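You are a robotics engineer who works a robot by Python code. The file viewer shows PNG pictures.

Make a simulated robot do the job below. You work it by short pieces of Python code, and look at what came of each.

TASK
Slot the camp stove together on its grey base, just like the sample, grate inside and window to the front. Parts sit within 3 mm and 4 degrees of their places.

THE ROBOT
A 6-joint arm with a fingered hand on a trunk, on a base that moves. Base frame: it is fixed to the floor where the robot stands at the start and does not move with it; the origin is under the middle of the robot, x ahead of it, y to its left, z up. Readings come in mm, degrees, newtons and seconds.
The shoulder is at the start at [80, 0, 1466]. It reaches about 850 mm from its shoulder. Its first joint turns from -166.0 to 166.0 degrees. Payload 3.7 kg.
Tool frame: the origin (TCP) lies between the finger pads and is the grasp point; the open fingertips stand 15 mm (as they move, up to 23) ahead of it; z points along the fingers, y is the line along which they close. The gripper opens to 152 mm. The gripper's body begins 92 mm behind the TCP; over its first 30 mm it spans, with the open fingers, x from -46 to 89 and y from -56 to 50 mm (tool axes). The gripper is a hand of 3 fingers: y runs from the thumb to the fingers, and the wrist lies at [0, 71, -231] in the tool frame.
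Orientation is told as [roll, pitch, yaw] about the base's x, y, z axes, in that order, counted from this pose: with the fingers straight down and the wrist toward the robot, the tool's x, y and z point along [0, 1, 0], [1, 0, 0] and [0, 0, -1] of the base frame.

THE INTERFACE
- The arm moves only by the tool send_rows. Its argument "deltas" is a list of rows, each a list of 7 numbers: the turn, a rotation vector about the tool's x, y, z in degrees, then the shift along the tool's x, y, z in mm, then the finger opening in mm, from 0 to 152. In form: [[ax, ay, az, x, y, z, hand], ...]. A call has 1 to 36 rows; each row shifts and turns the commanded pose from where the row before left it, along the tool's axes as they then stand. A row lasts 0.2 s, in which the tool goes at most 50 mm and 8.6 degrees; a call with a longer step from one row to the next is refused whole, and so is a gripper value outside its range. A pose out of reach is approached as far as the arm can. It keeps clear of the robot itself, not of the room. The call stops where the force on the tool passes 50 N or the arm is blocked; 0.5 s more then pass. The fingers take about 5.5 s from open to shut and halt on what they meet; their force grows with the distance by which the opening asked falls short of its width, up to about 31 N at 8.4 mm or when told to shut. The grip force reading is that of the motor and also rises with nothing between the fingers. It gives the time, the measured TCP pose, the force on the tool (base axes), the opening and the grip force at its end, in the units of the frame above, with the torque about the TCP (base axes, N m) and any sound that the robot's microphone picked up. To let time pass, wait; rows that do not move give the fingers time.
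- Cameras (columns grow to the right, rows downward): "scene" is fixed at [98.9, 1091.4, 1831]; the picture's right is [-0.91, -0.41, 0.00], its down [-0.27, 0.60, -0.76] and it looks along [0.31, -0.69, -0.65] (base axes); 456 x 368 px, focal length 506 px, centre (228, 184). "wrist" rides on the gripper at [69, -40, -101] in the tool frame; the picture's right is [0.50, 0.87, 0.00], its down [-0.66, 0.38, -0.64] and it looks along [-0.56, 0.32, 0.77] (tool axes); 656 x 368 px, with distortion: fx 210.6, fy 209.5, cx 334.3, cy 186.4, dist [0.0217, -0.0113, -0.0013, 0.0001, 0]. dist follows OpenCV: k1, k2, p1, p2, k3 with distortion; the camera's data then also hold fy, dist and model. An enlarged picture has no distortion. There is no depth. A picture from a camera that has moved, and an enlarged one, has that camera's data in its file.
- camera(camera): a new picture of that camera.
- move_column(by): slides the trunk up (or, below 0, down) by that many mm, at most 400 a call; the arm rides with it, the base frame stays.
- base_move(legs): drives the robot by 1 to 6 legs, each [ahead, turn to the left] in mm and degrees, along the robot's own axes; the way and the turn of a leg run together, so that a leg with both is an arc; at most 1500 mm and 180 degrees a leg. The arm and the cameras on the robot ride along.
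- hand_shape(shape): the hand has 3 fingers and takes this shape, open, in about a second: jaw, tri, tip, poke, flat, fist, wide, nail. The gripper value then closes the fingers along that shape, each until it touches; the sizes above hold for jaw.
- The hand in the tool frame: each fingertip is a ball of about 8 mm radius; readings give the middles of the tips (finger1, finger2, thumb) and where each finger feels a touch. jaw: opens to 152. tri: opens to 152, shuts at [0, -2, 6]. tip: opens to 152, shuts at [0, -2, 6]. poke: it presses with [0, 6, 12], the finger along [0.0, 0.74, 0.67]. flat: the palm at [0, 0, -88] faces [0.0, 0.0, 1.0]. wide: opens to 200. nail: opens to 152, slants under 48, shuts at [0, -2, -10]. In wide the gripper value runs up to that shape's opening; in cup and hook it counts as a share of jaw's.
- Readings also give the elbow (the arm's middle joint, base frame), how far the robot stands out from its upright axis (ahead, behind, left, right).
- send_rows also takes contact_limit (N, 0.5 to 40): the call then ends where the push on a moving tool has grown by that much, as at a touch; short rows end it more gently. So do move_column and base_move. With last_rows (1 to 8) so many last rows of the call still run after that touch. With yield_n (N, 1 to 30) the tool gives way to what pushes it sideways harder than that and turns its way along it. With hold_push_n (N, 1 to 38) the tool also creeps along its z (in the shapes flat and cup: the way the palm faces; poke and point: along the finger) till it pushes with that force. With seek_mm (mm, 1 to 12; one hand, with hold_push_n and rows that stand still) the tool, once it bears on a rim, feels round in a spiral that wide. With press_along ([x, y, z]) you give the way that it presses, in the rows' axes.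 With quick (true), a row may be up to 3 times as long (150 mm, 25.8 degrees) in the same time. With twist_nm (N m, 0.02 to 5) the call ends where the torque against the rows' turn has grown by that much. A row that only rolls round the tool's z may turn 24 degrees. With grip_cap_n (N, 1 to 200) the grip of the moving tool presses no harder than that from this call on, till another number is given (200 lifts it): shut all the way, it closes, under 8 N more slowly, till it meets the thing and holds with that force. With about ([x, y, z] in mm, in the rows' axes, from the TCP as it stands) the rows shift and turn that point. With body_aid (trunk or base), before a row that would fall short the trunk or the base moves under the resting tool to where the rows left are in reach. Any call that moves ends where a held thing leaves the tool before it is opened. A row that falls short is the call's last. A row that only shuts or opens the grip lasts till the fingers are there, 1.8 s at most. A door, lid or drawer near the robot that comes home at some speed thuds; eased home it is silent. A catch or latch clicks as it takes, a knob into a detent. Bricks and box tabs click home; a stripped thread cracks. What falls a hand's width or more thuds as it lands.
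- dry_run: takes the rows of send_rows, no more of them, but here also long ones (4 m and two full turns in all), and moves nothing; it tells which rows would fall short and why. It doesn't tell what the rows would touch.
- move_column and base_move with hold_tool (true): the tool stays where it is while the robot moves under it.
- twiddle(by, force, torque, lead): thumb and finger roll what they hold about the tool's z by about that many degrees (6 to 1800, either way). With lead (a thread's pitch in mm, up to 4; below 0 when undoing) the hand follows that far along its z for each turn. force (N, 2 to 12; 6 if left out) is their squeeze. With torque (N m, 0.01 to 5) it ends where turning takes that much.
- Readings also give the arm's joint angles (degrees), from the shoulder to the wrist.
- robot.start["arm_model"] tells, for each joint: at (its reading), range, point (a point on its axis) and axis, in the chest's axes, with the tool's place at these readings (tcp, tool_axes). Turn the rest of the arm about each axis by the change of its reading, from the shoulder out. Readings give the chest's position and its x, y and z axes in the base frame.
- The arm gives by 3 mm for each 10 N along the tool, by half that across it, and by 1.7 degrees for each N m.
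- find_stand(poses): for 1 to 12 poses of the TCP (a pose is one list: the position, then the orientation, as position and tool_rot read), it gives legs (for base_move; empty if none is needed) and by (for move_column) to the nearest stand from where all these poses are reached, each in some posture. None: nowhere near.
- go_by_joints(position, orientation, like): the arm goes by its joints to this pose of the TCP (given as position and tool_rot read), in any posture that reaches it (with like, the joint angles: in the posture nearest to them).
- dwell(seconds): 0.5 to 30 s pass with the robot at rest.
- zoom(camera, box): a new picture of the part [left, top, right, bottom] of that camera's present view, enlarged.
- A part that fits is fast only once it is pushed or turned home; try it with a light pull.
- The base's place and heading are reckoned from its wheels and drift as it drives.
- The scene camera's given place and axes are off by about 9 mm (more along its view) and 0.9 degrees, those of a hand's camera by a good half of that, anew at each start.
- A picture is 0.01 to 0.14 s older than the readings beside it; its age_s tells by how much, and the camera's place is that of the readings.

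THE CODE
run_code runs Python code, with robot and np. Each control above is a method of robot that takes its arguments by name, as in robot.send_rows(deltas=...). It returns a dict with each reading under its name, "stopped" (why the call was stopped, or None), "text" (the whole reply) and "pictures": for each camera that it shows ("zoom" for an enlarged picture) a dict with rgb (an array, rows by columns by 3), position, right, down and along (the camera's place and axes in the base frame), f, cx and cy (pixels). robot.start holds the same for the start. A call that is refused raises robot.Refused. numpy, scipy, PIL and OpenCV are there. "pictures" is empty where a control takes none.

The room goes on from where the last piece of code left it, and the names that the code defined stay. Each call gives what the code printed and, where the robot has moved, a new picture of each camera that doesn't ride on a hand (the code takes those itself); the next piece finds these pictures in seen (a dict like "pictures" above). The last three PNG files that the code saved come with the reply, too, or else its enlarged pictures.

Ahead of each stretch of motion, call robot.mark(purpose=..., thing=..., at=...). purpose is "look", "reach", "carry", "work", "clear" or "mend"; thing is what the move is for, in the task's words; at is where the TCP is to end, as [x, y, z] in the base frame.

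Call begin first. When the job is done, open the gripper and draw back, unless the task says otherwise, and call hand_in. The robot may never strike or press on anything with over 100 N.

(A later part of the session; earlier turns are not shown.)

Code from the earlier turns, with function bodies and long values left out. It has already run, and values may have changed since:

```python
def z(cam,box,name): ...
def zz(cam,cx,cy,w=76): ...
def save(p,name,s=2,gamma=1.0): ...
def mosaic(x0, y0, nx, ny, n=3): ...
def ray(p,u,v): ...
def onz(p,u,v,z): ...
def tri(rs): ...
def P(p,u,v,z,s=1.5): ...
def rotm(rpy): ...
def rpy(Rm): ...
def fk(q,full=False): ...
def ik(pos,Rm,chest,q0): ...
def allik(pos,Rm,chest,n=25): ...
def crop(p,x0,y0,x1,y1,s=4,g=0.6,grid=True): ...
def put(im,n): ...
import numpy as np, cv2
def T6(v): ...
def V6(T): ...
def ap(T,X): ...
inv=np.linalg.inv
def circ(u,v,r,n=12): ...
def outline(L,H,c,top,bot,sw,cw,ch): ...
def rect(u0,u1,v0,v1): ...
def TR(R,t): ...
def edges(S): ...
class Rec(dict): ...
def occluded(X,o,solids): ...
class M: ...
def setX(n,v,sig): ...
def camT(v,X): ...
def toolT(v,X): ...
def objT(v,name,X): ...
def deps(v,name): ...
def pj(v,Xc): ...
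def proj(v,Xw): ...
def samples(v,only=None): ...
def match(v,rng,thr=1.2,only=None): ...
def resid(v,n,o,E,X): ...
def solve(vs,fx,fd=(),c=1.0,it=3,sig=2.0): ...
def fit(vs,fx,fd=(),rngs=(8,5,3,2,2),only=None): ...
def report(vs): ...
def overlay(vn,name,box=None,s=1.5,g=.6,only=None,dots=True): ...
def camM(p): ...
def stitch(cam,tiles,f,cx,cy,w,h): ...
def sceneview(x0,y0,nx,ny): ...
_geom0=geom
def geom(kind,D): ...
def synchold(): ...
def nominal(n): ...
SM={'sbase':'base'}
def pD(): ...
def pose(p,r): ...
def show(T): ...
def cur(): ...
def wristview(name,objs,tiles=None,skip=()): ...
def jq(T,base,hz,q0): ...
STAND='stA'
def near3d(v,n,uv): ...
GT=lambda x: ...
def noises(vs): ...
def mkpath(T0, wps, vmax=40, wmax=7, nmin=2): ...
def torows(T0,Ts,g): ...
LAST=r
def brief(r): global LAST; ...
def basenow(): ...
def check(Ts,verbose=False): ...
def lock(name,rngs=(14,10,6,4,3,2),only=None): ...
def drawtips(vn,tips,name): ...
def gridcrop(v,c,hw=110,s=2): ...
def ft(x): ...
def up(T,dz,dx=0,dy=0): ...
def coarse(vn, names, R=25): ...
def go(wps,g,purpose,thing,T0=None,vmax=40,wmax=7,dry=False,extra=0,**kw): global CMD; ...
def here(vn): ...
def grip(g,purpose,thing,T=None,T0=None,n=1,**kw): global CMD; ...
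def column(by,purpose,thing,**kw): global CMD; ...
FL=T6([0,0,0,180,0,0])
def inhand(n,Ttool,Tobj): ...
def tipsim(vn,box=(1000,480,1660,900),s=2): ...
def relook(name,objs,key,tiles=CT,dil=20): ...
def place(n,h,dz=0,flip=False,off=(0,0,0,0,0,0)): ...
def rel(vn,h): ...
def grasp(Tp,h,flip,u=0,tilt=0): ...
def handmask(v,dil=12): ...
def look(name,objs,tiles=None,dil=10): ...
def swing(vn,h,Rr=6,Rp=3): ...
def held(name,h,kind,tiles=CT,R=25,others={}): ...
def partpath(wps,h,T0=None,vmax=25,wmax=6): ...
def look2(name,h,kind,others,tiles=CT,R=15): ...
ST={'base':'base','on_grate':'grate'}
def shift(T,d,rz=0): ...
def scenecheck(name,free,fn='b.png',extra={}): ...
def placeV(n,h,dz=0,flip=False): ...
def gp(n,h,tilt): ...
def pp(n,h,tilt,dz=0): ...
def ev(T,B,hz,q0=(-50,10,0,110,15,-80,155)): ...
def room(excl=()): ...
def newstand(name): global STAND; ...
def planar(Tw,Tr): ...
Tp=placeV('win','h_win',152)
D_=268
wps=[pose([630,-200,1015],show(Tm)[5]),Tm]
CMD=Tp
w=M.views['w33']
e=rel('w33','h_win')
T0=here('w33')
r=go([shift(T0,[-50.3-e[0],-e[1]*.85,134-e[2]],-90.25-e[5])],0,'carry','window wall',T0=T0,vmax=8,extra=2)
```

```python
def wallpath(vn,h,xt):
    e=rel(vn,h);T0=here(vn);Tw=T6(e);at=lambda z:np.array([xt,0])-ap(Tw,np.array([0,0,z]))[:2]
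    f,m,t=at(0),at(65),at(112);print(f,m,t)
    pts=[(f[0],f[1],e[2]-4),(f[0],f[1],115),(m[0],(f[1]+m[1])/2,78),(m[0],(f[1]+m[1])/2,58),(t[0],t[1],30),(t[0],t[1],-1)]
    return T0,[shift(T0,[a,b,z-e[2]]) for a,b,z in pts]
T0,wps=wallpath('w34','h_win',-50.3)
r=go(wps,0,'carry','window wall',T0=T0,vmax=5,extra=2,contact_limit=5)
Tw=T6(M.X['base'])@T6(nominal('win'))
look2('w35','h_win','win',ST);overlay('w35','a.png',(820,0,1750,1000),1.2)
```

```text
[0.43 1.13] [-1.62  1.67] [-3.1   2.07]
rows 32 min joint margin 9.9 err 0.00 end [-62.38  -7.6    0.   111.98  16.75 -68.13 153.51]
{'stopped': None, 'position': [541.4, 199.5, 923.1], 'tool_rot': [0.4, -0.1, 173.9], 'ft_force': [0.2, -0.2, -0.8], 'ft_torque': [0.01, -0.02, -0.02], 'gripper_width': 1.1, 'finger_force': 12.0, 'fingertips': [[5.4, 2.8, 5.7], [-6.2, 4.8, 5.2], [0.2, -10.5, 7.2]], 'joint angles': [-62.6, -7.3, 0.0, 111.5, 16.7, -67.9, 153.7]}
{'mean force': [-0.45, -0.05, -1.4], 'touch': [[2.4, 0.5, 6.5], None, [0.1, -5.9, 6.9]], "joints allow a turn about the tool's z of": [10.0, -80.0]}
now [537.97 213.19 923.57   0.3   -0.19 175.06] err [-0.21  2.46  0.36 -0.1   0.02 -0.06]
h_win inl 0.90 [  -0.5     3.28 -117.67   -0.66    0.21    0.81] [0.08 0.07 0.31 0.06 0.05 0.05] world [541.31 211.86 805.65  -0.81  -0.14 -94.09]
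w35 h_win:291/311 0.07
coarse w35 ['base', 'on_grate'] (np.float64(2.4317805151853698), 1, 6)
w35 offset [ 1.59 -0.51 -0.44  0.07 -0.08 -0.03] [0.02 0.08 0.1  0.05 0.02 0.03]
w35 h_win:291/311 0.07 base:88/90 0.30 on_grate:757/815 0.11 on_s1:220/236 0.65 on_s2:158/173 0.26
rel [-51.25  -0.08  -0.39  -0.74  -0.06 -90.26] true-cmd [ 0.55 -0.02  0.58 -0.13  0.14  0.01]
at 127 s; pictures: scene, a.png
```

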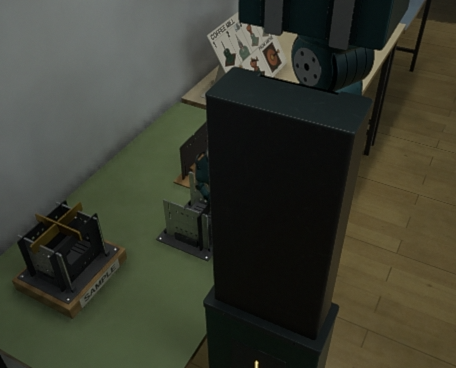

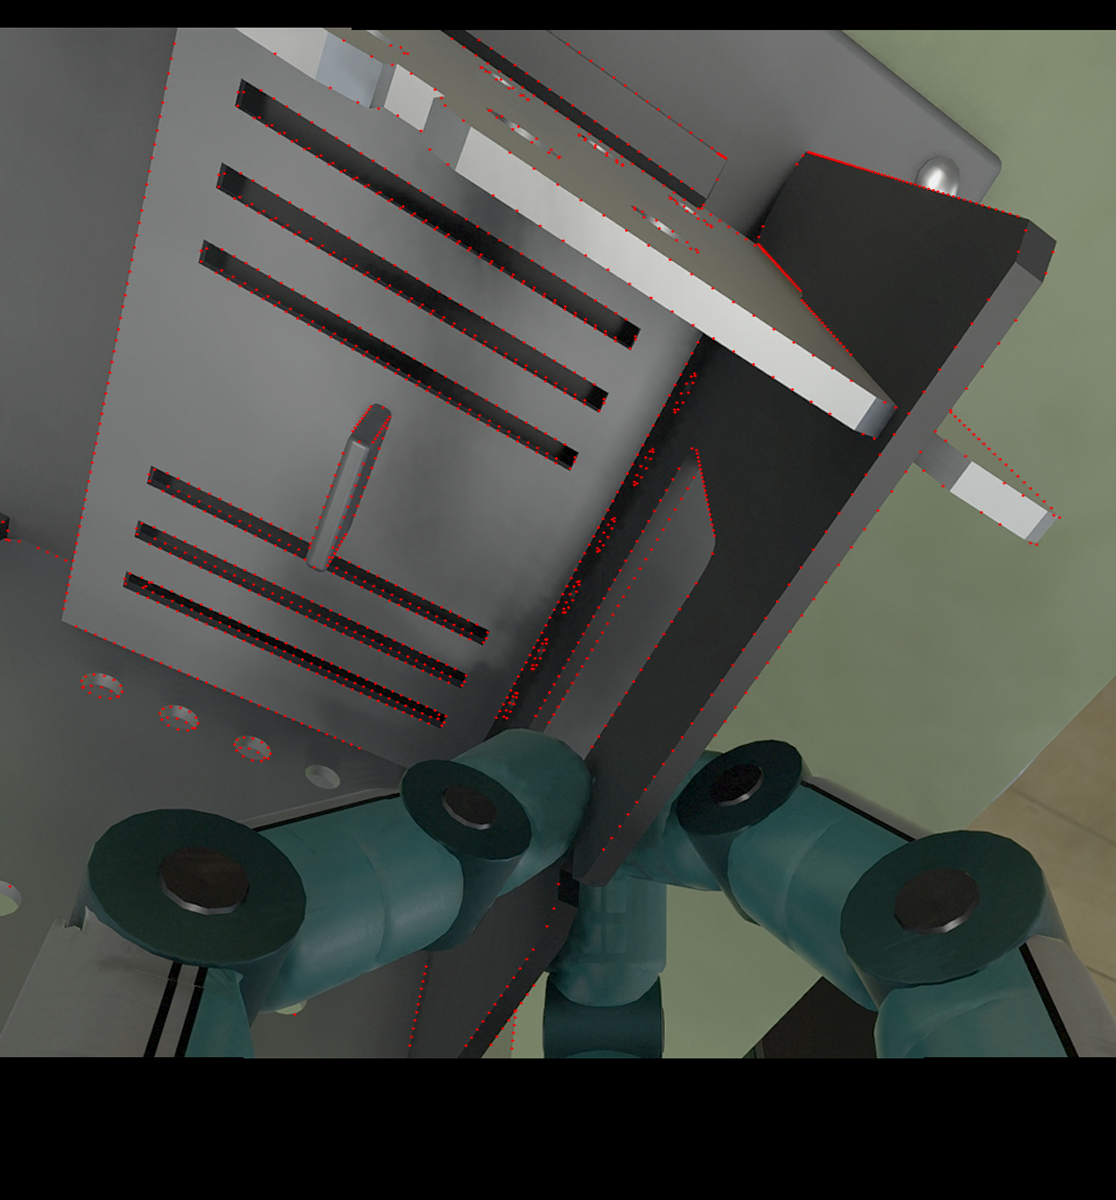

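```python
r=grip(26,'clear','window wall',n=2)
def basetrue(): B,hz=basenow();x=V6(T6(M.X[STAND])@T6([B[0],B[1],0,0,0,B[2]]));return (x[0],x[1],x[5])
Q=basetrue();print(Q)
for tilt in(0,5,10):
  print('tilt',tilt)
  for hz in(1466,1430,1400,1385): print(' back',hz,ev(gp('back',112,tilt),Q,hz),ev(pp('back',112,tilt,145),Q,hz),ev(pp('back',112,tilt),Q,hz),'b1',ev(gp('b1',21,tilt),Q,hz),ev(pp('b1',21,tilt,30),Q,hz))
```

```text
{'stopped': None, 'position': [541.5, 199.5, 923.1], 'tool_rot': [0.4, -0.1, 173.9], 'ft_force': [0.1, 0.4, 0.4], 'ft_torque': [-0.01, -0.01, 0.01], 'gripper_width': 26.8, 'finger_force': 0.1, 'fingertips': [[18.7, 11.2, 5.9], [-18.6, 11.2, 6.3], [-0.1, -22.3, 7.3]], 'joint angles': [-62.6, -7.2, 0.0, 111.4, 16.7, -67.9, 153.7]}
{'mean force': [-0.32, -0.16, 0.05], "joints allow a turn about the tool's z of": [10.0, -80.0]}
(np.float64(254.06092183266003), np.float64(424.4579538414529), np.float64(-92.45973507062088))
tilt 0
 back 1466 [-50.  54.  13.  40. -38. 116.] 16.5 [-69.  16. 116.  12. -94. 166.] 0.0 [-69.   8.  94.  14. -65. 159.] 0.0 b1 [-30.  21.  56.  40. -60. 106.] 0.0 [-66.   2. 114.  15. -78. 159.] 0.0
 back 1430 [-50.  57.  13.  36. -43. 120.] 3.6 [ -69.   20.  120.   13. -101.  167.] 0.0 [-69.   9. 101.  13. -72. 161.] 0.0 b1 [-30.  19.  68.  37. -68. 112.] 0.0 [-66.   4. 119.  14. -86. 161.] 0.0
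 back 1400 [-50.  52.  32.  30. -55. 130.] 0.0 [ -69.   24.  122.   13. -107.  169.] 0.0 [-69.  10. 106.  13. -78. 162.] 0.0 b1 [-30.  18.  75.  35. -73. 117.] 0.0 [-66.   7. 123.  14. -92. 163.] 0.0
 back 1385 [-50.  51.  38.  28. -59. 133.] 0.0 [ -69.   26.  123.   13. -110.  170.] 0.0 [-69.  11. 108.  12. -81. 163.] 0.0 b1 [-30.  18.  79.  35. -76. 119.] 0.0 [-66.   9. 125.  14. -96. 164.] 0.0
tilt 5
 back 1466 [-51.  54.  13.  35. -35. 117.] 8.7 [-73.  15. 118.   7. -93. 165.] 0.0 [-73.   7.  96.   7. -63. 161.] 0.0 b1 [-31.  17.  62.  37. -57. 106.] 0.0 [-70.   1. 115.   9. -76. 160.] 0.0
 back 1430 [-51.  50.  30.  27. -47. 128.] 0.0 [ -73.   19.  121.    7. -101.  166.] 0.0 [-73.   8. 102.   7. -71. 162.] 0.0 b1 [-31.  15.  73.  34. -64. 112.] 0.0 [-70.   3. 120.   8. -84. 162.] 0.0
 back 1400 [-51.  47.  43.  24. -56. 133.] 0.0 [ -73.   23.  124.    7. -107.  166.] 0.0 [-73.   9. 107.   7. -77. 163.] 0.0 b1 [-31.  15.  80.  33. -70. 116.] 0.0 [-70.   6. 125.   8. -91. 163.] 0.0
 back 1385 [-51.  46.  47.  23. -60. 135.] 0.0 [ -73.   25.  125.    7. -110.  167.] 0.0 [-73.  10. 110.   7. -80. 163.] 0.0 b1 [-31.  15.  83.  32. -73. 118.] 0.0 [-70.   7. 127.   8. -94. 163.] 0.0
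tilt 10
 back 1466 [-53.  53.  13.  31. -31. 120.] 1.7 [-76.  14. 119.   1. -92. 164.] 0.0 [-76.   6.  96.   1. -61. 164.] 0.0 b1 [-33.  14.  66.  35. -53. 106.] 0.0 [-74.  -0. 115.   2. -74. 162.] 0.0
 back 1430 [-53.  45.  40.  21. -48. 132.] 0.0 [-76.  18. 122.   1. -99. 164.] 0.0 [-76.   7. 103.   1. -69. 164.] 0.0 b1 [-33.  12.  76.  32. -61. 112.] 0.0 [-74.   2. 121.   2. -82. 162.] 0.0
 back 1400 [-53.  43.  49.  19. -56. 135.] 0.0 [ -76.   22.  125.    1. -106.  164.] 0.0 [-76.   8. 108.   1. -75. 164.] 0.0 b1 [-33.  12.  84.  30. -66. 116.] 0.0 [-74.   5. 125.   2. -89. 162.] 0.0
 back 1385 [-53.  43.  53.  18. -59. 137.] 0.0 [ -76.   24.  126.    1. -109.  164.] 0.0 [-76.   9. 110.   1. -78. 164.] 0.0 b1 [-33.  12.  87.  29. -69. 117.] 0.0 [-74.   6. 127.   2. -93. 162.] 0.0
at 128 s; pictures: scene
```

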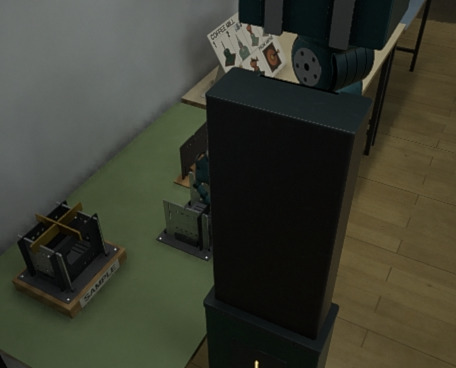

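```python
setX('on_win',nominal('win'),[1.5,1,.3,1,.2,.6]);M.X['on_win'][[0,3,5]]=[-51,-.4,-90.3];ST['on_win']='win'
Tg=grasp(T6(M.X['back']),112,False,tilt=4)@T6([0,.5,0,0,0,0]);print(show(Tg))
T0=here('w35');wps=[up(T0,45),up(T0,62,20,-25),up(Tg,56+34)]
r=go(wps,26,'reach','back wall',T0=T0)
r=column(-56,'reach','back wall')
relook('w36',room(),['back'],None);overlay('w36','a.png',None,.55)
```

```text
[722.89 -31.58 926.04   3.99   0.02 176.22]
rows 11 min joint margin 16.4 err 0.00 end [-51.02  46.95   0.    47.97  23.48 -61.69 135.87]
{'stopped': None, 'position': [722.1, -48.7, 1014.3], 'tool_rot': [4.2, -0.1, 174.8], 'ft_force': [-0.1, -0.7, -1.5], 'ft_torque': [0.03, -0.02, -0.01], 'gripper_width': 26.8, 'finger_force': 0.1, 'fingertips': [[18.7, 11.2, 5.9], [-18.6, 11.2, 6.3], [-0.1, -22.3, 7.3]], 'joint angles': [-51.2, 47.6, 0.0, 46.4, 23.3, -60.6, 135.8]}
{"joints allow a turn about the tool's z of": [20.0, -20.0]}
now [ 723.09  -32.17 1015.17    4.11   -0.08  176.01] err [ 0.19 -0.6  -0.88  0.12 -0.1  -0.21]
{'stopped': None, 'position': [721.9, -49.2, 958.7], 'tool_rot': [4.2, 0.0, 174.8], 'ft_force': [0.6, 0.4, 0.4], 'ft_torque': [-0.02, -0.02, 0.04], 'gripper_width': 26.8, 'finger_force': 0.1, 'fingertips': [[18.7, 11.2, 5.9], [-18.6, 11.2, 6.3], [-0.1, -22.3, 7.3]], 'joint angles': [-51.2, 47.5, 0.0, 46.6, 23.3, -60.6, 135.9]}
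[ 1.52 -0.91 -1.1   0.16  0.02 -0.3 ]
coarse w36 ['back'] (np.float64(3.247617554522339), -6, -5)
w36 offset [ 0.3   1.3  -1.27  0.01 -0.07  0.02] [0.1  0.07 0.22 0.05 0.05 0.04]
true-cmd [ 0.29 -1.42  0.06  0.12  0.01 -0.26]
at 132 s; pictures: scene, a.png
```

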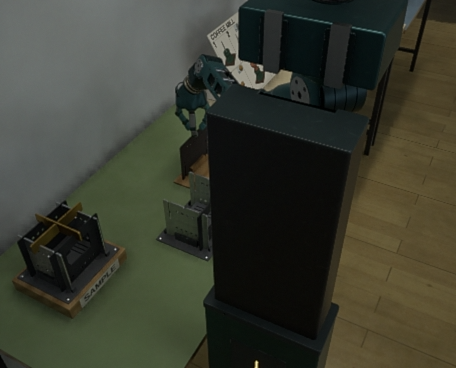

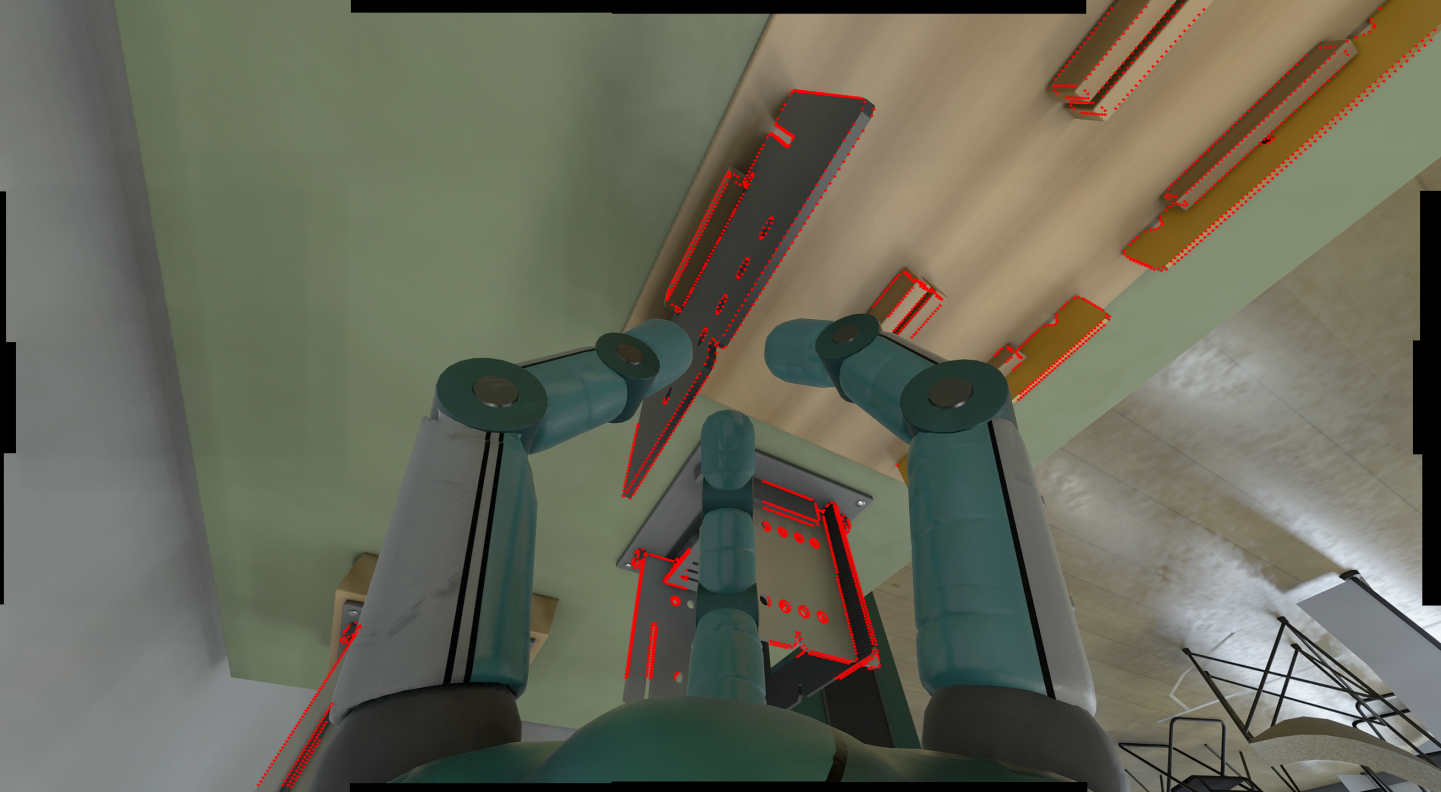

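```python
r=go([Tg],26,'reach','back wall',T0=here('w36'),vmax=15)
relook('w37',{'back':'back','Hback':'hold'},['back'])
d=here('w37')[:3,3]-Tg[:3,3];assert np.abs(d[:2]).max()<1.0
r=grip(0,'reach','back wall',n=3,grip_cap_n=12)
inhand('h_back',here('w37'),T6(M.X['back']));print(M.X['h_back'])
held('w38','h_back','back',others={'Hback':'hold'})
assert abs(M.X['h_back'][2]+118)<2 and LAST['finger_force']>9
r=go([up(CMD,42)],0,'carry','back wall',vmax=10,extra=2)
held('w39','h_back','back');overlay('w39','a.png','auto')
```

```text
rows 5 min joint margin 35.0 err 0.00 end [-51.07  48.65   0.    37.03  25.91 -53.27 131.35]
{'stopped': None, 'position': [720.9, -46.5, 924.7], 'tool_rot': [4.1, -0.1, 175.2], 'ft_force': [0.0, -0.7, 0.1], 'ft_torque': [-0.02, 0.0, 0.0], 'gripper_width': 26.8, 'finger_force': 0.1, 'fingertips': [[18.7, 11.2, 5.9], [-18.6, 11.2, 6.3], [-0.1, -22.3, 7.3]], 'joint angles': [-51.2, 49.0, 0.0, 35.9, 26.1, -52.7, 130.8]}
{"joints allow a turn about the tool's z of": [20.0, -10.0]}
now [723.69 -30.28 926.05   4.    -0.02 176.52] err [ 0.8   1.3   0.    0.01 -0.04  0.31]
coarse w37 ['back'] (np.float64(3.1839645500932163), -9, 2)
w37 offset [ 1.21  0.98 -0.14 -0.03 -0.05  0.03] [0.05 0.06 0.17 0.05 0.04 0.04]
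true-cmd [-0.35 -0.   -0.44  0.01 -0.11  0.24]
{'stopped': None, 'position': [720.8, -46.2, 924.2], 'tool_rot': [4.1, 0.0, 175.2], 'ft_force': [0.2, -1.0, -0.2], 'ft_torque': [-0.02, -0.02, -0.01], 'gripper_width': 3.4, 'finger_force': 12.2, 'fingertips': [[5.0, 2.8, 5.4], [-7.4, 3.6, 4.2], [-0.1, -10.4, 7.1]], 'joint angles': [-51.2, 48.7, 0.0, 36.3, 26.0, -52.7, 130.9]}
{'mean force': [0.19, -0.36, 0.28], 'touch': [[4.0, -2.3, 5.1], [-3.8, -0.5, 4.4], [0.3, -6.1, 7.4]], "joints allow a turn about the tool's z of": [20.0, -10.0]}
[  -7.81    5.07 -117.27    0.09    4.01   -0.24]
h_back inl 0.88 [  -8.15    4.68 -116.76   -0.03    4.03   -0.18] [0.06 0.09 0.21 0.05 0.05 0.04] world [728.19 -30.54 807.79   0.01  -0.03 -93.72]
w38 h_back:332/334 0.11
rows 9 min joint margin 35.3 err 0.00 end [-51.08  47.03   0.    49.53  23.1  -63.17 136.66]
{'stopped': None, 'position': [720.3, -48.1, 968.1], 'tool_rot': [4.1, -0.1, 175.2], 'ft_force': [0.0, 0.4, -2.1], 'ft_torque': [0.0, 0.01, 0.02], 'gripper_width': 3.4, 'finger_force': 11.7, 'fingertips': [[5.0, 2.8, 5.4], [-6.2, 3.2, 3.1], [-0.1, -10.4, 7.1]], 'joint angles': [-51.1, 47.0, 0.0, 49.4, 23.1, -63.0, 136.4]}
{'mean force': [0.14, -0.04, -2.64], 'touch': [[2.8, 0.4, 5.8], None, [-0.1, -6.0, 5.8]], "joints allow a turn about the tool's z of": [20.0, -30.0]}
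now [723.69 -31.04 968.01   4.08  -0.11 176.38] err [ 0.8   0.54 -0.03  0.1  -0.13  0.16]
h_back inl 0.94 [  -8.14   -2.4  -116.9    -3.72    3.95   -0.05] [0.06 0.06 0.21 0.03 0.05 0.04] world [720.7  -31.69 850.87  -3.82  -0.15 -93.64]
w39 h_back:424/424 0.10
at 139 s; pictures: scene, a.png
```

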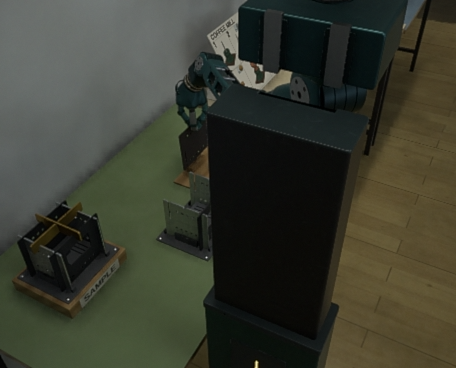

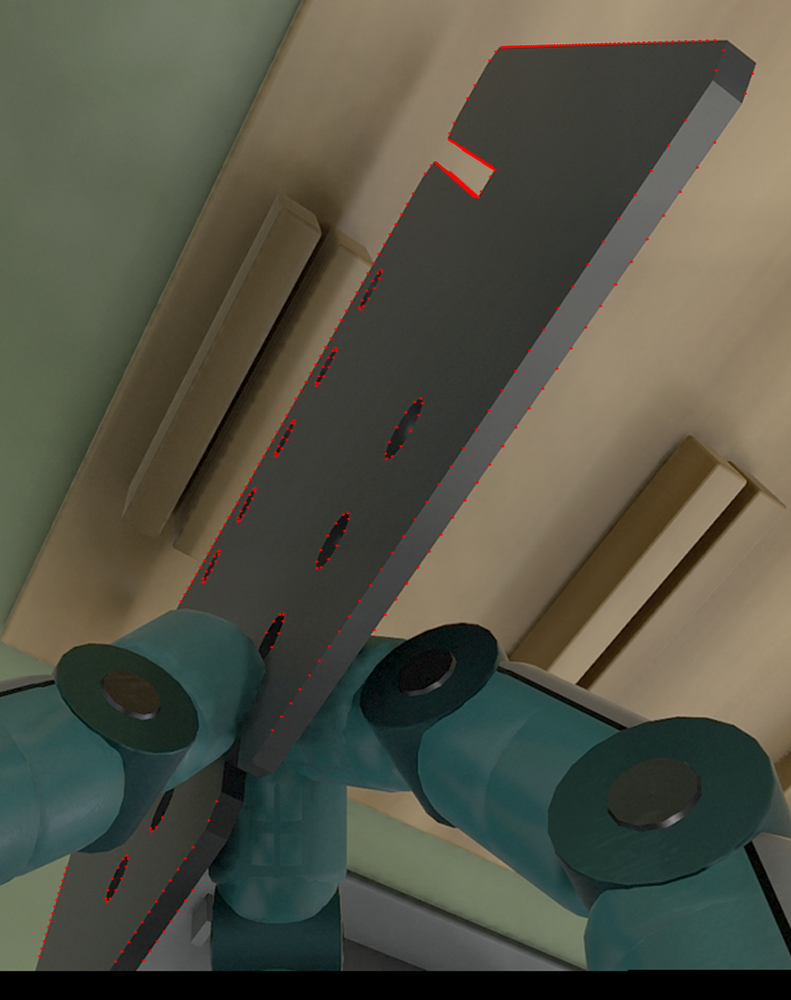

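```python
T0=CMD@T6(V6(inv(CMD)@T6(M.X[STAND])@M.views['w39']['tool'])*.5);f0=(T0@FL@T6(M.X['h_back']))[:3,3]
ft_=ap(T6(M.X['base']),np.array([49.7,0,138.]))
def foot(p): return up(T0,p[2]-f0[2],p[0]-f0[0],p[1]-f0[1])
wps=[foot([715,50,960]),foot(ft_+[12,-15,22]),foot(ft_)]
partpath(wps,'h_back',T0)
r=go(wps,0,'carry','back wall',T0=T0,vmax=25,wmax=6,extra=2)
look2('w40','h_back','back',ST,None);overlay('w40','a.png',(1000,0,2300,900),1.1)
```

```text
[720.25 -26.58 857.44  -3.76  -0.09 -93.73]
[719.35 -16.38 870.39  -3.76  -0.09 -93.73]
[717.52  -0.39 889.21  -3.76  -0.09 -93.73]
[714.99  16.56 907.09  -3.76  -0.09 -93.73]
[711.6   34.61 923.69  -3.76  -0.09 -93.73]
[707.14  53.93 938.51  -3.76  -0.09 -93.73]
[701.33  74.62 950.77  -3.76  -0.09 -93.73]
[693.94  96.58 959.41  -3.76  -0.09 -93.73]
[684.85 119.24 963.24  -3.76  -0.09 -93.73]
[674.83 141.88 963.62  -3.76  -0.09 -93.73]
[664.45 164.3  962.07  -3.76  -0.09 -93.73]
[653.58 185.94 957.07  -3.76  -0.09 -93.73]
[646.13 198.77 949.96  -3.76  -0.09 -93.73]
[642.57 203.79 944.5   -3.76  -0.09 -93.73]
rows 16 min joint margin 5.6 err 0.00 end [ -72.26   21.77    0.    120.55    7.7  -102.65  166.43]
{'stopped': None, 'position': [649.3, 192.3, 1062.0], 'tool_rot': [3.6, -0.2, 175.2], 'ft_force': [0.1, -0.2, -3.3], 'ft_torque': [-0.01, 0.07, 0.03], 'gripper_width': 3.1, 'finger_force': 11.5, 'fingertips': [[5.0, 2.8, 5.4], [-6.2, 3.2, 3.1], [-0.1, -10.4, 7.1]], 'joint angles': [-72.3, 21.9, 0.0, 120.2, 7.9, -102.7, 166.6]}
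{'mean force': [-0.37, 0.41, -2.54], 'touch': [None, None, [-1.2, -5.8, 5.5]], "joints allow a turn about the tool's z of": [0.0, -40.0]}
now [ 645.31  205.41 1062.09    3.72   -0.22  176.38] err [ 0.26  1.66  0.41 -0.32 -0.18  0.06]
h_back inl 0.90 [  -8.87   -2.6  -117.     -3.77    4.33    0.04] [0.06 0.06 0.18 0.03 0.05 0.03] world [643.1  207.57 944.73  -3.98   0.66 -93.56]
w40 h_back:488/490 0.12
coarse w40 ['base', 'on_grate'] (np.float64(3.4462489652968014), -5, 1)
w40 offset [ 1.02  1.64 -1.3   0.22  0.12 -0.03] [0.12 0.21 0.15 0.06 0.04 0.03]
w40 h_back:488/490 0.12 base:90/92 0.34 on_grate:289/296 0.53 on_s1:204/215 0.20 on_s2:219/221 0.31 on_win:378/381 0.21
rel [ 48.79   2.61 139.59  -3.76   0.55 -89.71] true-cmd [-0.71  1.41  1.73 -0.26  0.05  0.14]
at 142 s; pictures: scene, a.png
```

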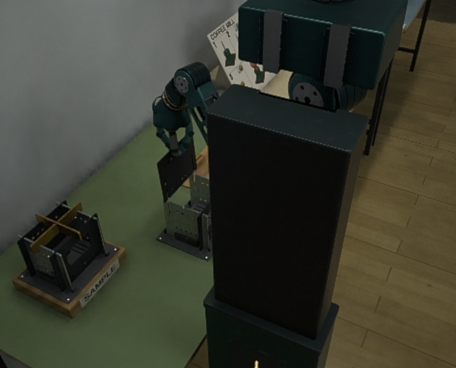

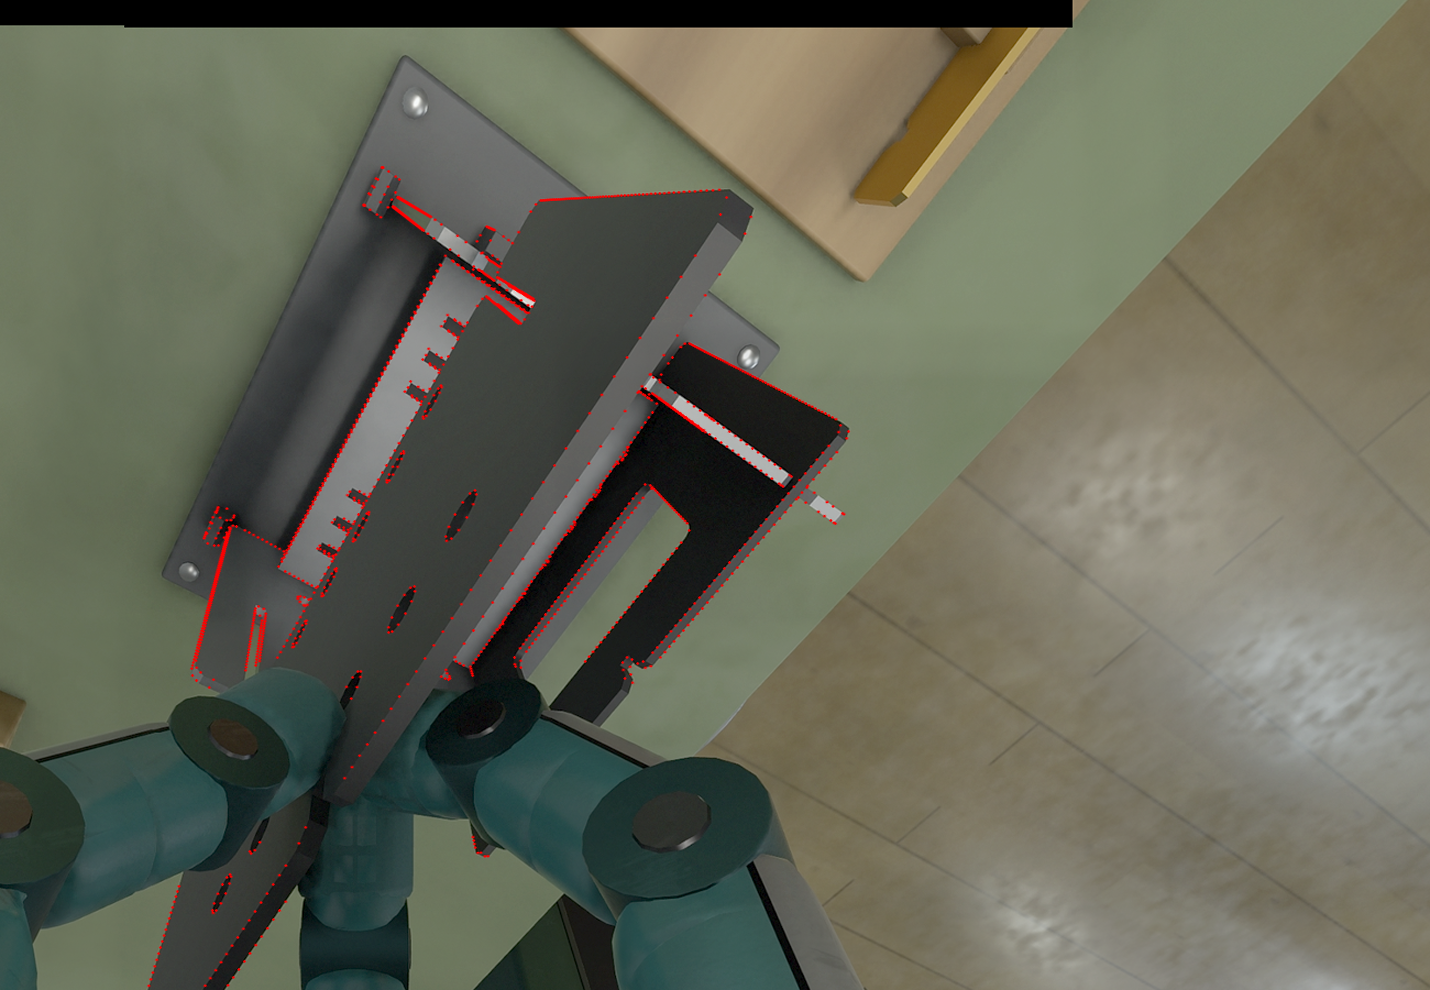

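```python
def wallpath(vn,h,xt,xe=0,rz=0):
    e=rel(vn,h);T0=here(vn);Tw=T6(e);at=lambda z:np.array([xt,0])-ap(Tw,np.array([0,0,z]))[:2]
    f,m,t=at(0),at(65),at(112);print(f,m,t)
    pts=[(f[0],f[1],e[2]-4),(f[0],f[1],115),(m[0],(f[1]+m[1])/2,80),(m[0],(f[1]+m[1])/2,62),(t[0]+xe,t[1],46),(t[0]+xe,t[1],25),(t[0]+xe/2,t[1],-1)]
    return T0,[shift(T0,[a,b,z-e[2]],rz) for a,b,z in pts]
T0,wps=wallpath('w40','h_back',49.7,-.5,-.4)
r=go(wps,0,'carry','back wall',T0=T0,vmax=5,extra=2,contact_limit=5)
look2('w41','h_back','back',ST,None);overlay('w41','a.png',(900,0,2600,1100),.85)
```

```text
[ 0.91 -2.61] [-3.36 -2.01] [-6.45 -1.58]
rows 33 min joint margin 5.4 err 0.00 end [-71.73   8.77   0.   105.32   8.18 -74.73 162.52]
{'stopped': "stopped in row 33: the force on the tool changed by as much as was asked; the commanded pose now lies on the row's line, as far along as the tool got", 'position': [640.7, 189.2, 922.5], 'tool_rot': [3.7, -0.2, 174.8], 'ft_force': [-0.1, 0.2, -0.2], 'ft_torque': [0.0, -0.04, 0.01], 'gripper_width': 3.1, 'finger_force': 11.2, 'fingertips': [[5.0, 2.8, 5.4], [-6.2, 3.2, 3.1], [-0.1, -10.4, 7.1]], 'joint angles': [-71.7, 9.0, 0.0, 104.9, 8.1, -74.7, 162.6]}
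{'mean force': [1.15, 0.7, 1.68], 'touch': [[2.4, -0.1, 4.1], None, [0.4, -5.5, 6.5]], "joints allow a turn about the tool's z of": [0.0, -80.0], 'stopped in row 33': "the force on the tool changed by as much as was asked; the commanded pose now lies on the row's line, as far along as the tool got"}
now [638.61 203.14 922.44   3.61  -0.12 175.89] err [ 1.05 -0.89 -0.39 -0.17 -0.13 -0.16]
h_back inl 0.98 [  -7.62    4.49 -117.13   -0.14    3.65    0.2 ] [0.06 0.07 0.18 0.04 0.05 0.03] world [642.58 203.06 805.08  -0.32  -0.01 -93.83]
w41 h_back:356/359 0.09
coarse w41 ['base', 'on_grate'] (np.float64(3.175489696209648), -3, -4)
w41 offset [ 0.04  0.65 -1.22 -0.17  0.06  0.07] [0.02 0.06 0.08 0.05 0.02 0.02]
w41 h_back:356/359 0.09 base:120/120 0.33 on_grate:220/257 0.53 on_s1:205/206 0.53 on_s2:406/435 0.55 on_win:279/282 0.54
rel [ 48.77  -0.81  -0.2   -0.48  -0.06 -90.11] true-cmd [-0.83  0.17  1.26  0.11 -0.2  -0.01]
at 150 s; pictures: scene, a.png
```

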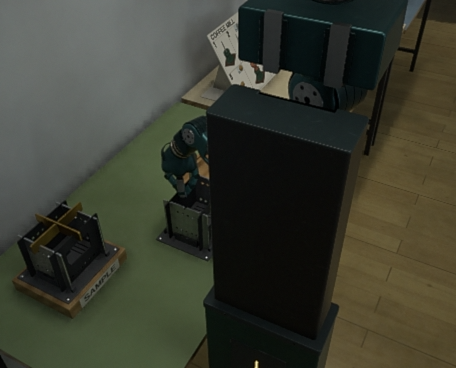

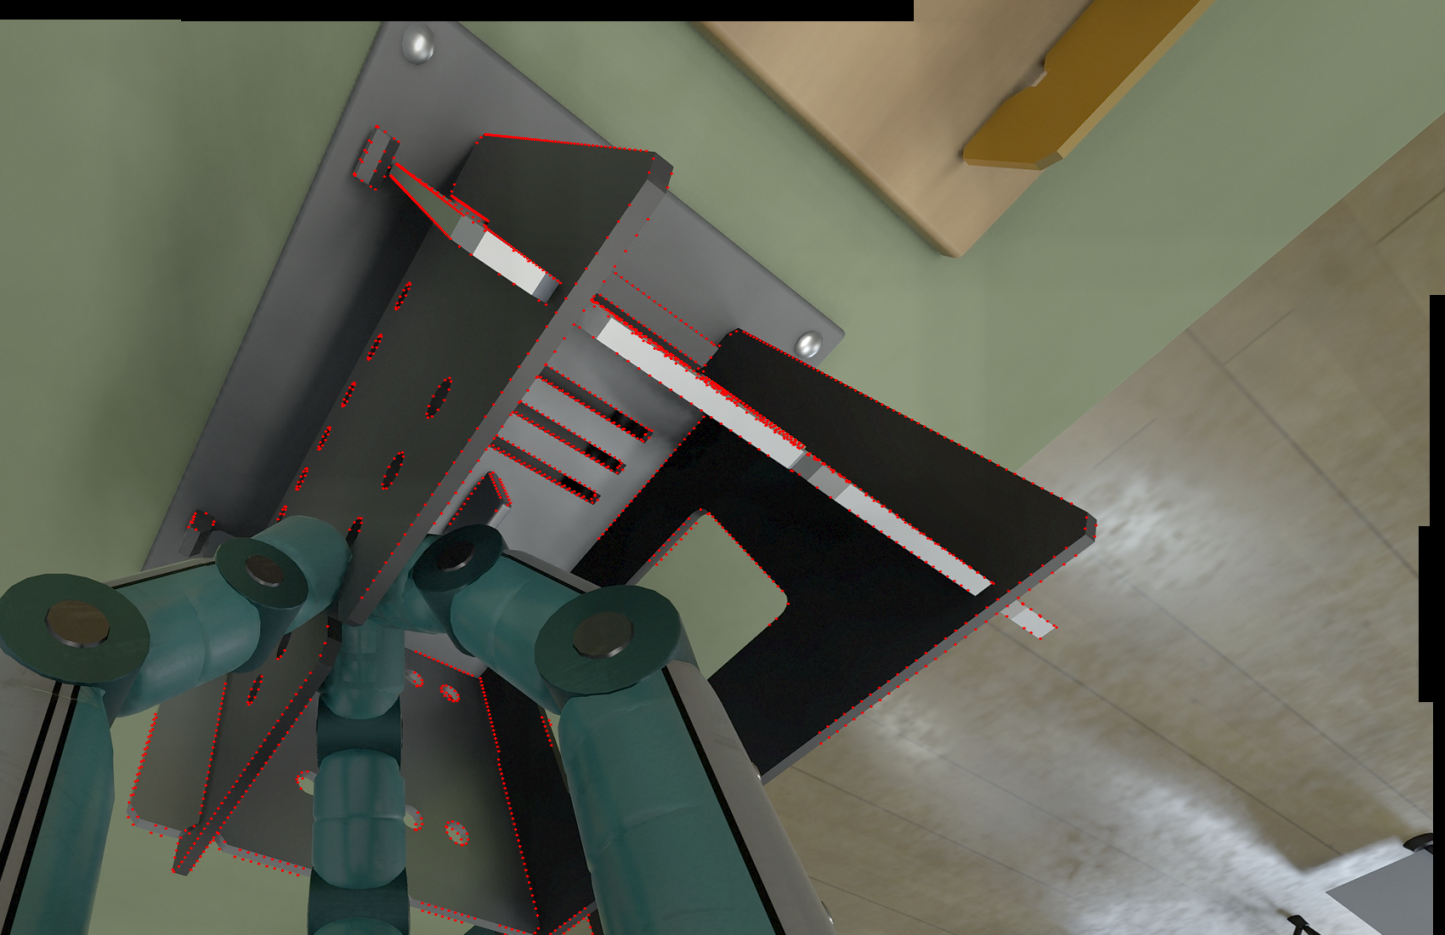

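```python
CMD=here('w41')
r=grip(22,'clear','back wall',n=2)
setX('on_back',nominal('back'),[1.5,1,.3,1,.2,.6]);M.X['on_back'][[0,1,3,5]]=[49.1,-.5,-.2,-90.2];ST['on_back']='back'
Tg=grasp(T6(M.X['b1']),23,False)@T6([0,.5,0,0,0,0]);print(show(Tg))
T0=CMD;wps=[up(T0,45),up(T0,62,-20,-30),up(Tg,150,15,30),up(Tg,30)]
for T in mkpath(T0,wps): print(show(T))
r=go(wps,22,'reach','long brass bar',T0=T0,dry=True)
```

```text
{'stopped': None, 'position': [638.4, 190.2, 922.5], 'tool_rot': [3.7, -0.2, 174.8], 'ft_force': [0.3, -0.7, 0.3], 'ft_torque': [0.04, 0.0, 0.01], 'gripper_width': 22.3, 'finger_force': 0.1, 'fingertips': [[16.2, 9.4, 5.8], [-16.2, 8.9, 6.3], [0.1, -20.0, 6.1]], 'joint angles': [-71.6, 8.9, 0.0, 105.0, 8.2, -74.8, 162.5]}
{'mean force': [0.25, 0.42, 0.02], "joints allow a turn about the tool's z of": [0.0, -80.0]}
[503.44 -17.42 837.12   0.     0.05 176.21]
[637.57 203.   935.77   3.72  -0.33 175.89]
[635.28 199.57 959.52   3.72  -0.33 175.89]
[620.8  177.52 980.79   3.61  -0.31 175.9 ]
[601.63 147.   984.58   3.05  -0.26 175.94]
[582.52 116.23 986.     2.39  -0.19 176.  ]
[563.45  85.4  986.2    1.69  -0.12 176.06]
[545.02  55.22 978.91   1.03  -0.05 176.12]
[529.12  28.59 960.47   0.52   0.   176.17]
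[517.16   7.95 933.32   0.2    0.03 176.19]
[508.91  -6.93 901.37   0.05   0.05 176.21]
[505.01 -14.32 878.7    0.01   0.05 176.21]
[503.44 -17.42 867.12   0.     0.05 176.21]
[640.03 188.91 935.77   3.72  -0.33 174.65] [-71.6    9.79   0.   106.99   8.02 -77.72 162.98] 0.0
[637.67 185.53 959.52   3.72  -0.33 174.65] [-70.93  11.12   0.   110.68   8.33 -82.77 163.11] 0.0
[622.72 163.8  980.79   3.61  -0.31 174.66] [-66.46  12.08   0.   114.47  11.16 -88.09 160.32] 0.0
[602.9  133.7  984.58   3.05  -0.26 174.71] [-59.95  12.24   0.   115.18  15.59 -90.27 155.78] 0.0
[583.12 103.35 986.     2.39  -0.19 174.76] [-53.39  12.91   0.   114.56  20.   -92.08 151.23] 0.0
[563.39  72.94 986.2    1.69  -0.12 174.83] [-47.03  14.14   0.   112.78  24.13 -93.71 146.76] 0.0
[544.31  43.16 978.91   1.03  -0.05 174.88] [-41.2   15.34   0.   109.15  27.67 -93.86 141.84] 0.0
[527.83  16.88 960.47   0.52   0.   174.93] [-36.49  16.12   0.   103.57  30.23 -91.81 136.32] 0.0
[515.44  -3.49 933.32   0.2    0.03 174.96] [-33.16  16.55   0.    96.67  31.93 -87.99 130.62] 0.0
[506.87 -18.19 901.37   0.05   0.05 174.97] [-30.96  16.99   0.    88.92  33.21 -83.02 125.  ] 0.0
[502.81 -25.5  878.7    0.01   0.05 174.97] [-29.95  17.44   0.    83.29  34.04 -79.28 121.29] 0.0
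[501.17 -28.56 867.12   0.     0.05 174.97] [-29.55  17.74   0.    80.32  34.49 -77.3  119.42] 0.0
rows 12 min joint margin 8.9 err 0.00 end [-29.55  17.74   0.    80.32  34.49 -77.3  119.42]
every row is in reach
fingertips at the last pose, as now bent (base frame): [[491.0, -44.0, 859.0], [494.0, -12.0, 859.0], [521.0, -31.0, 859.0]]
at 151 s; pictures: scene
```

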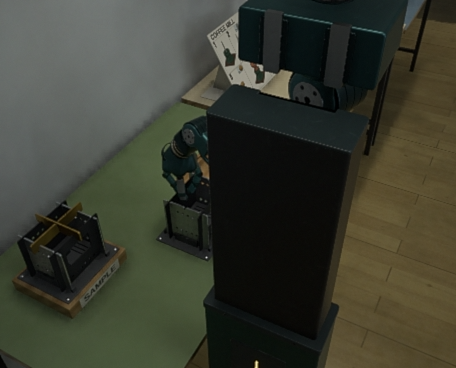

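```python
r=go(wps,22,'reach','long brass bar',T0=T0)
relook('w42',room(),['b1'],None)
def geom(kind,D):
    if kind=='holdb': return [([rect(-D['hL']/2,D['hL']/2,0,D['hH'])],D['hW'],TR(np.eye(3),[0,s*(D['hG']+D['hW'])/2,0])) for s in(-1,1)]
    if kind=='hold': return [([rect(-37,37,-1,22)],9.5,TR(np.eye(3),[0,s*6.5,0])) for s in(-1,1)]
    return _geom0(kind,D)
for D in(M.D,M.D0): D.update(hL=74,hH=12,hW=10,hG=3.6)
overlay('w42','a.png',(1000,100,1800,900),1.6)
overlay('w36','b.png',(2000,0,2620,520),2)
```

```text
rows 12 min joint margin 8.9 err 0.00 end [-29.55  17.74   0.    80.32  34.49 -77.3  119.42]
{'stopped': None, 'position': [499.5, -29.4, 864.7], 'tool_rot': [0.2, 0.3, 175.3], 'ft_force': [-0.8, 0.1, -0.2], 'ft_torque': [0.01, 0.02, 0.01], 'gripper_width': 21.9, 'finger_force': 0.0, 'fingertips': [[16.2, 9.4, 5.8], [-16.2, 8.9, 6.3], [-0.1, -18.4, 6.4]], 'joint angles': [-29.5, 17.7, 0.0, 79.6, 34.7, -76.7, 118.6]}
{"joints allow a turn about the tool's z of": [40.0, -300.0]}
now [502.71 -18.18 865.36   0.08   0.21 176.4 ] err [-0.73 -0.77 -1.76  0.07  0.16  0.19]
coarse w42 ['b1'] (np.float64(3.4835788265543504), -1, 1)
w42 offset [ 0.26  0.04 -0.16  0.04 -0.05  0.05] [0.2  0.14 0.34 0.16 0.22 0.06]
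true-cmd [-1.25 -1.08 -1.93  0.08  0.24  0.21]
at 154 s; pictures: scene, a.png, b.png
```

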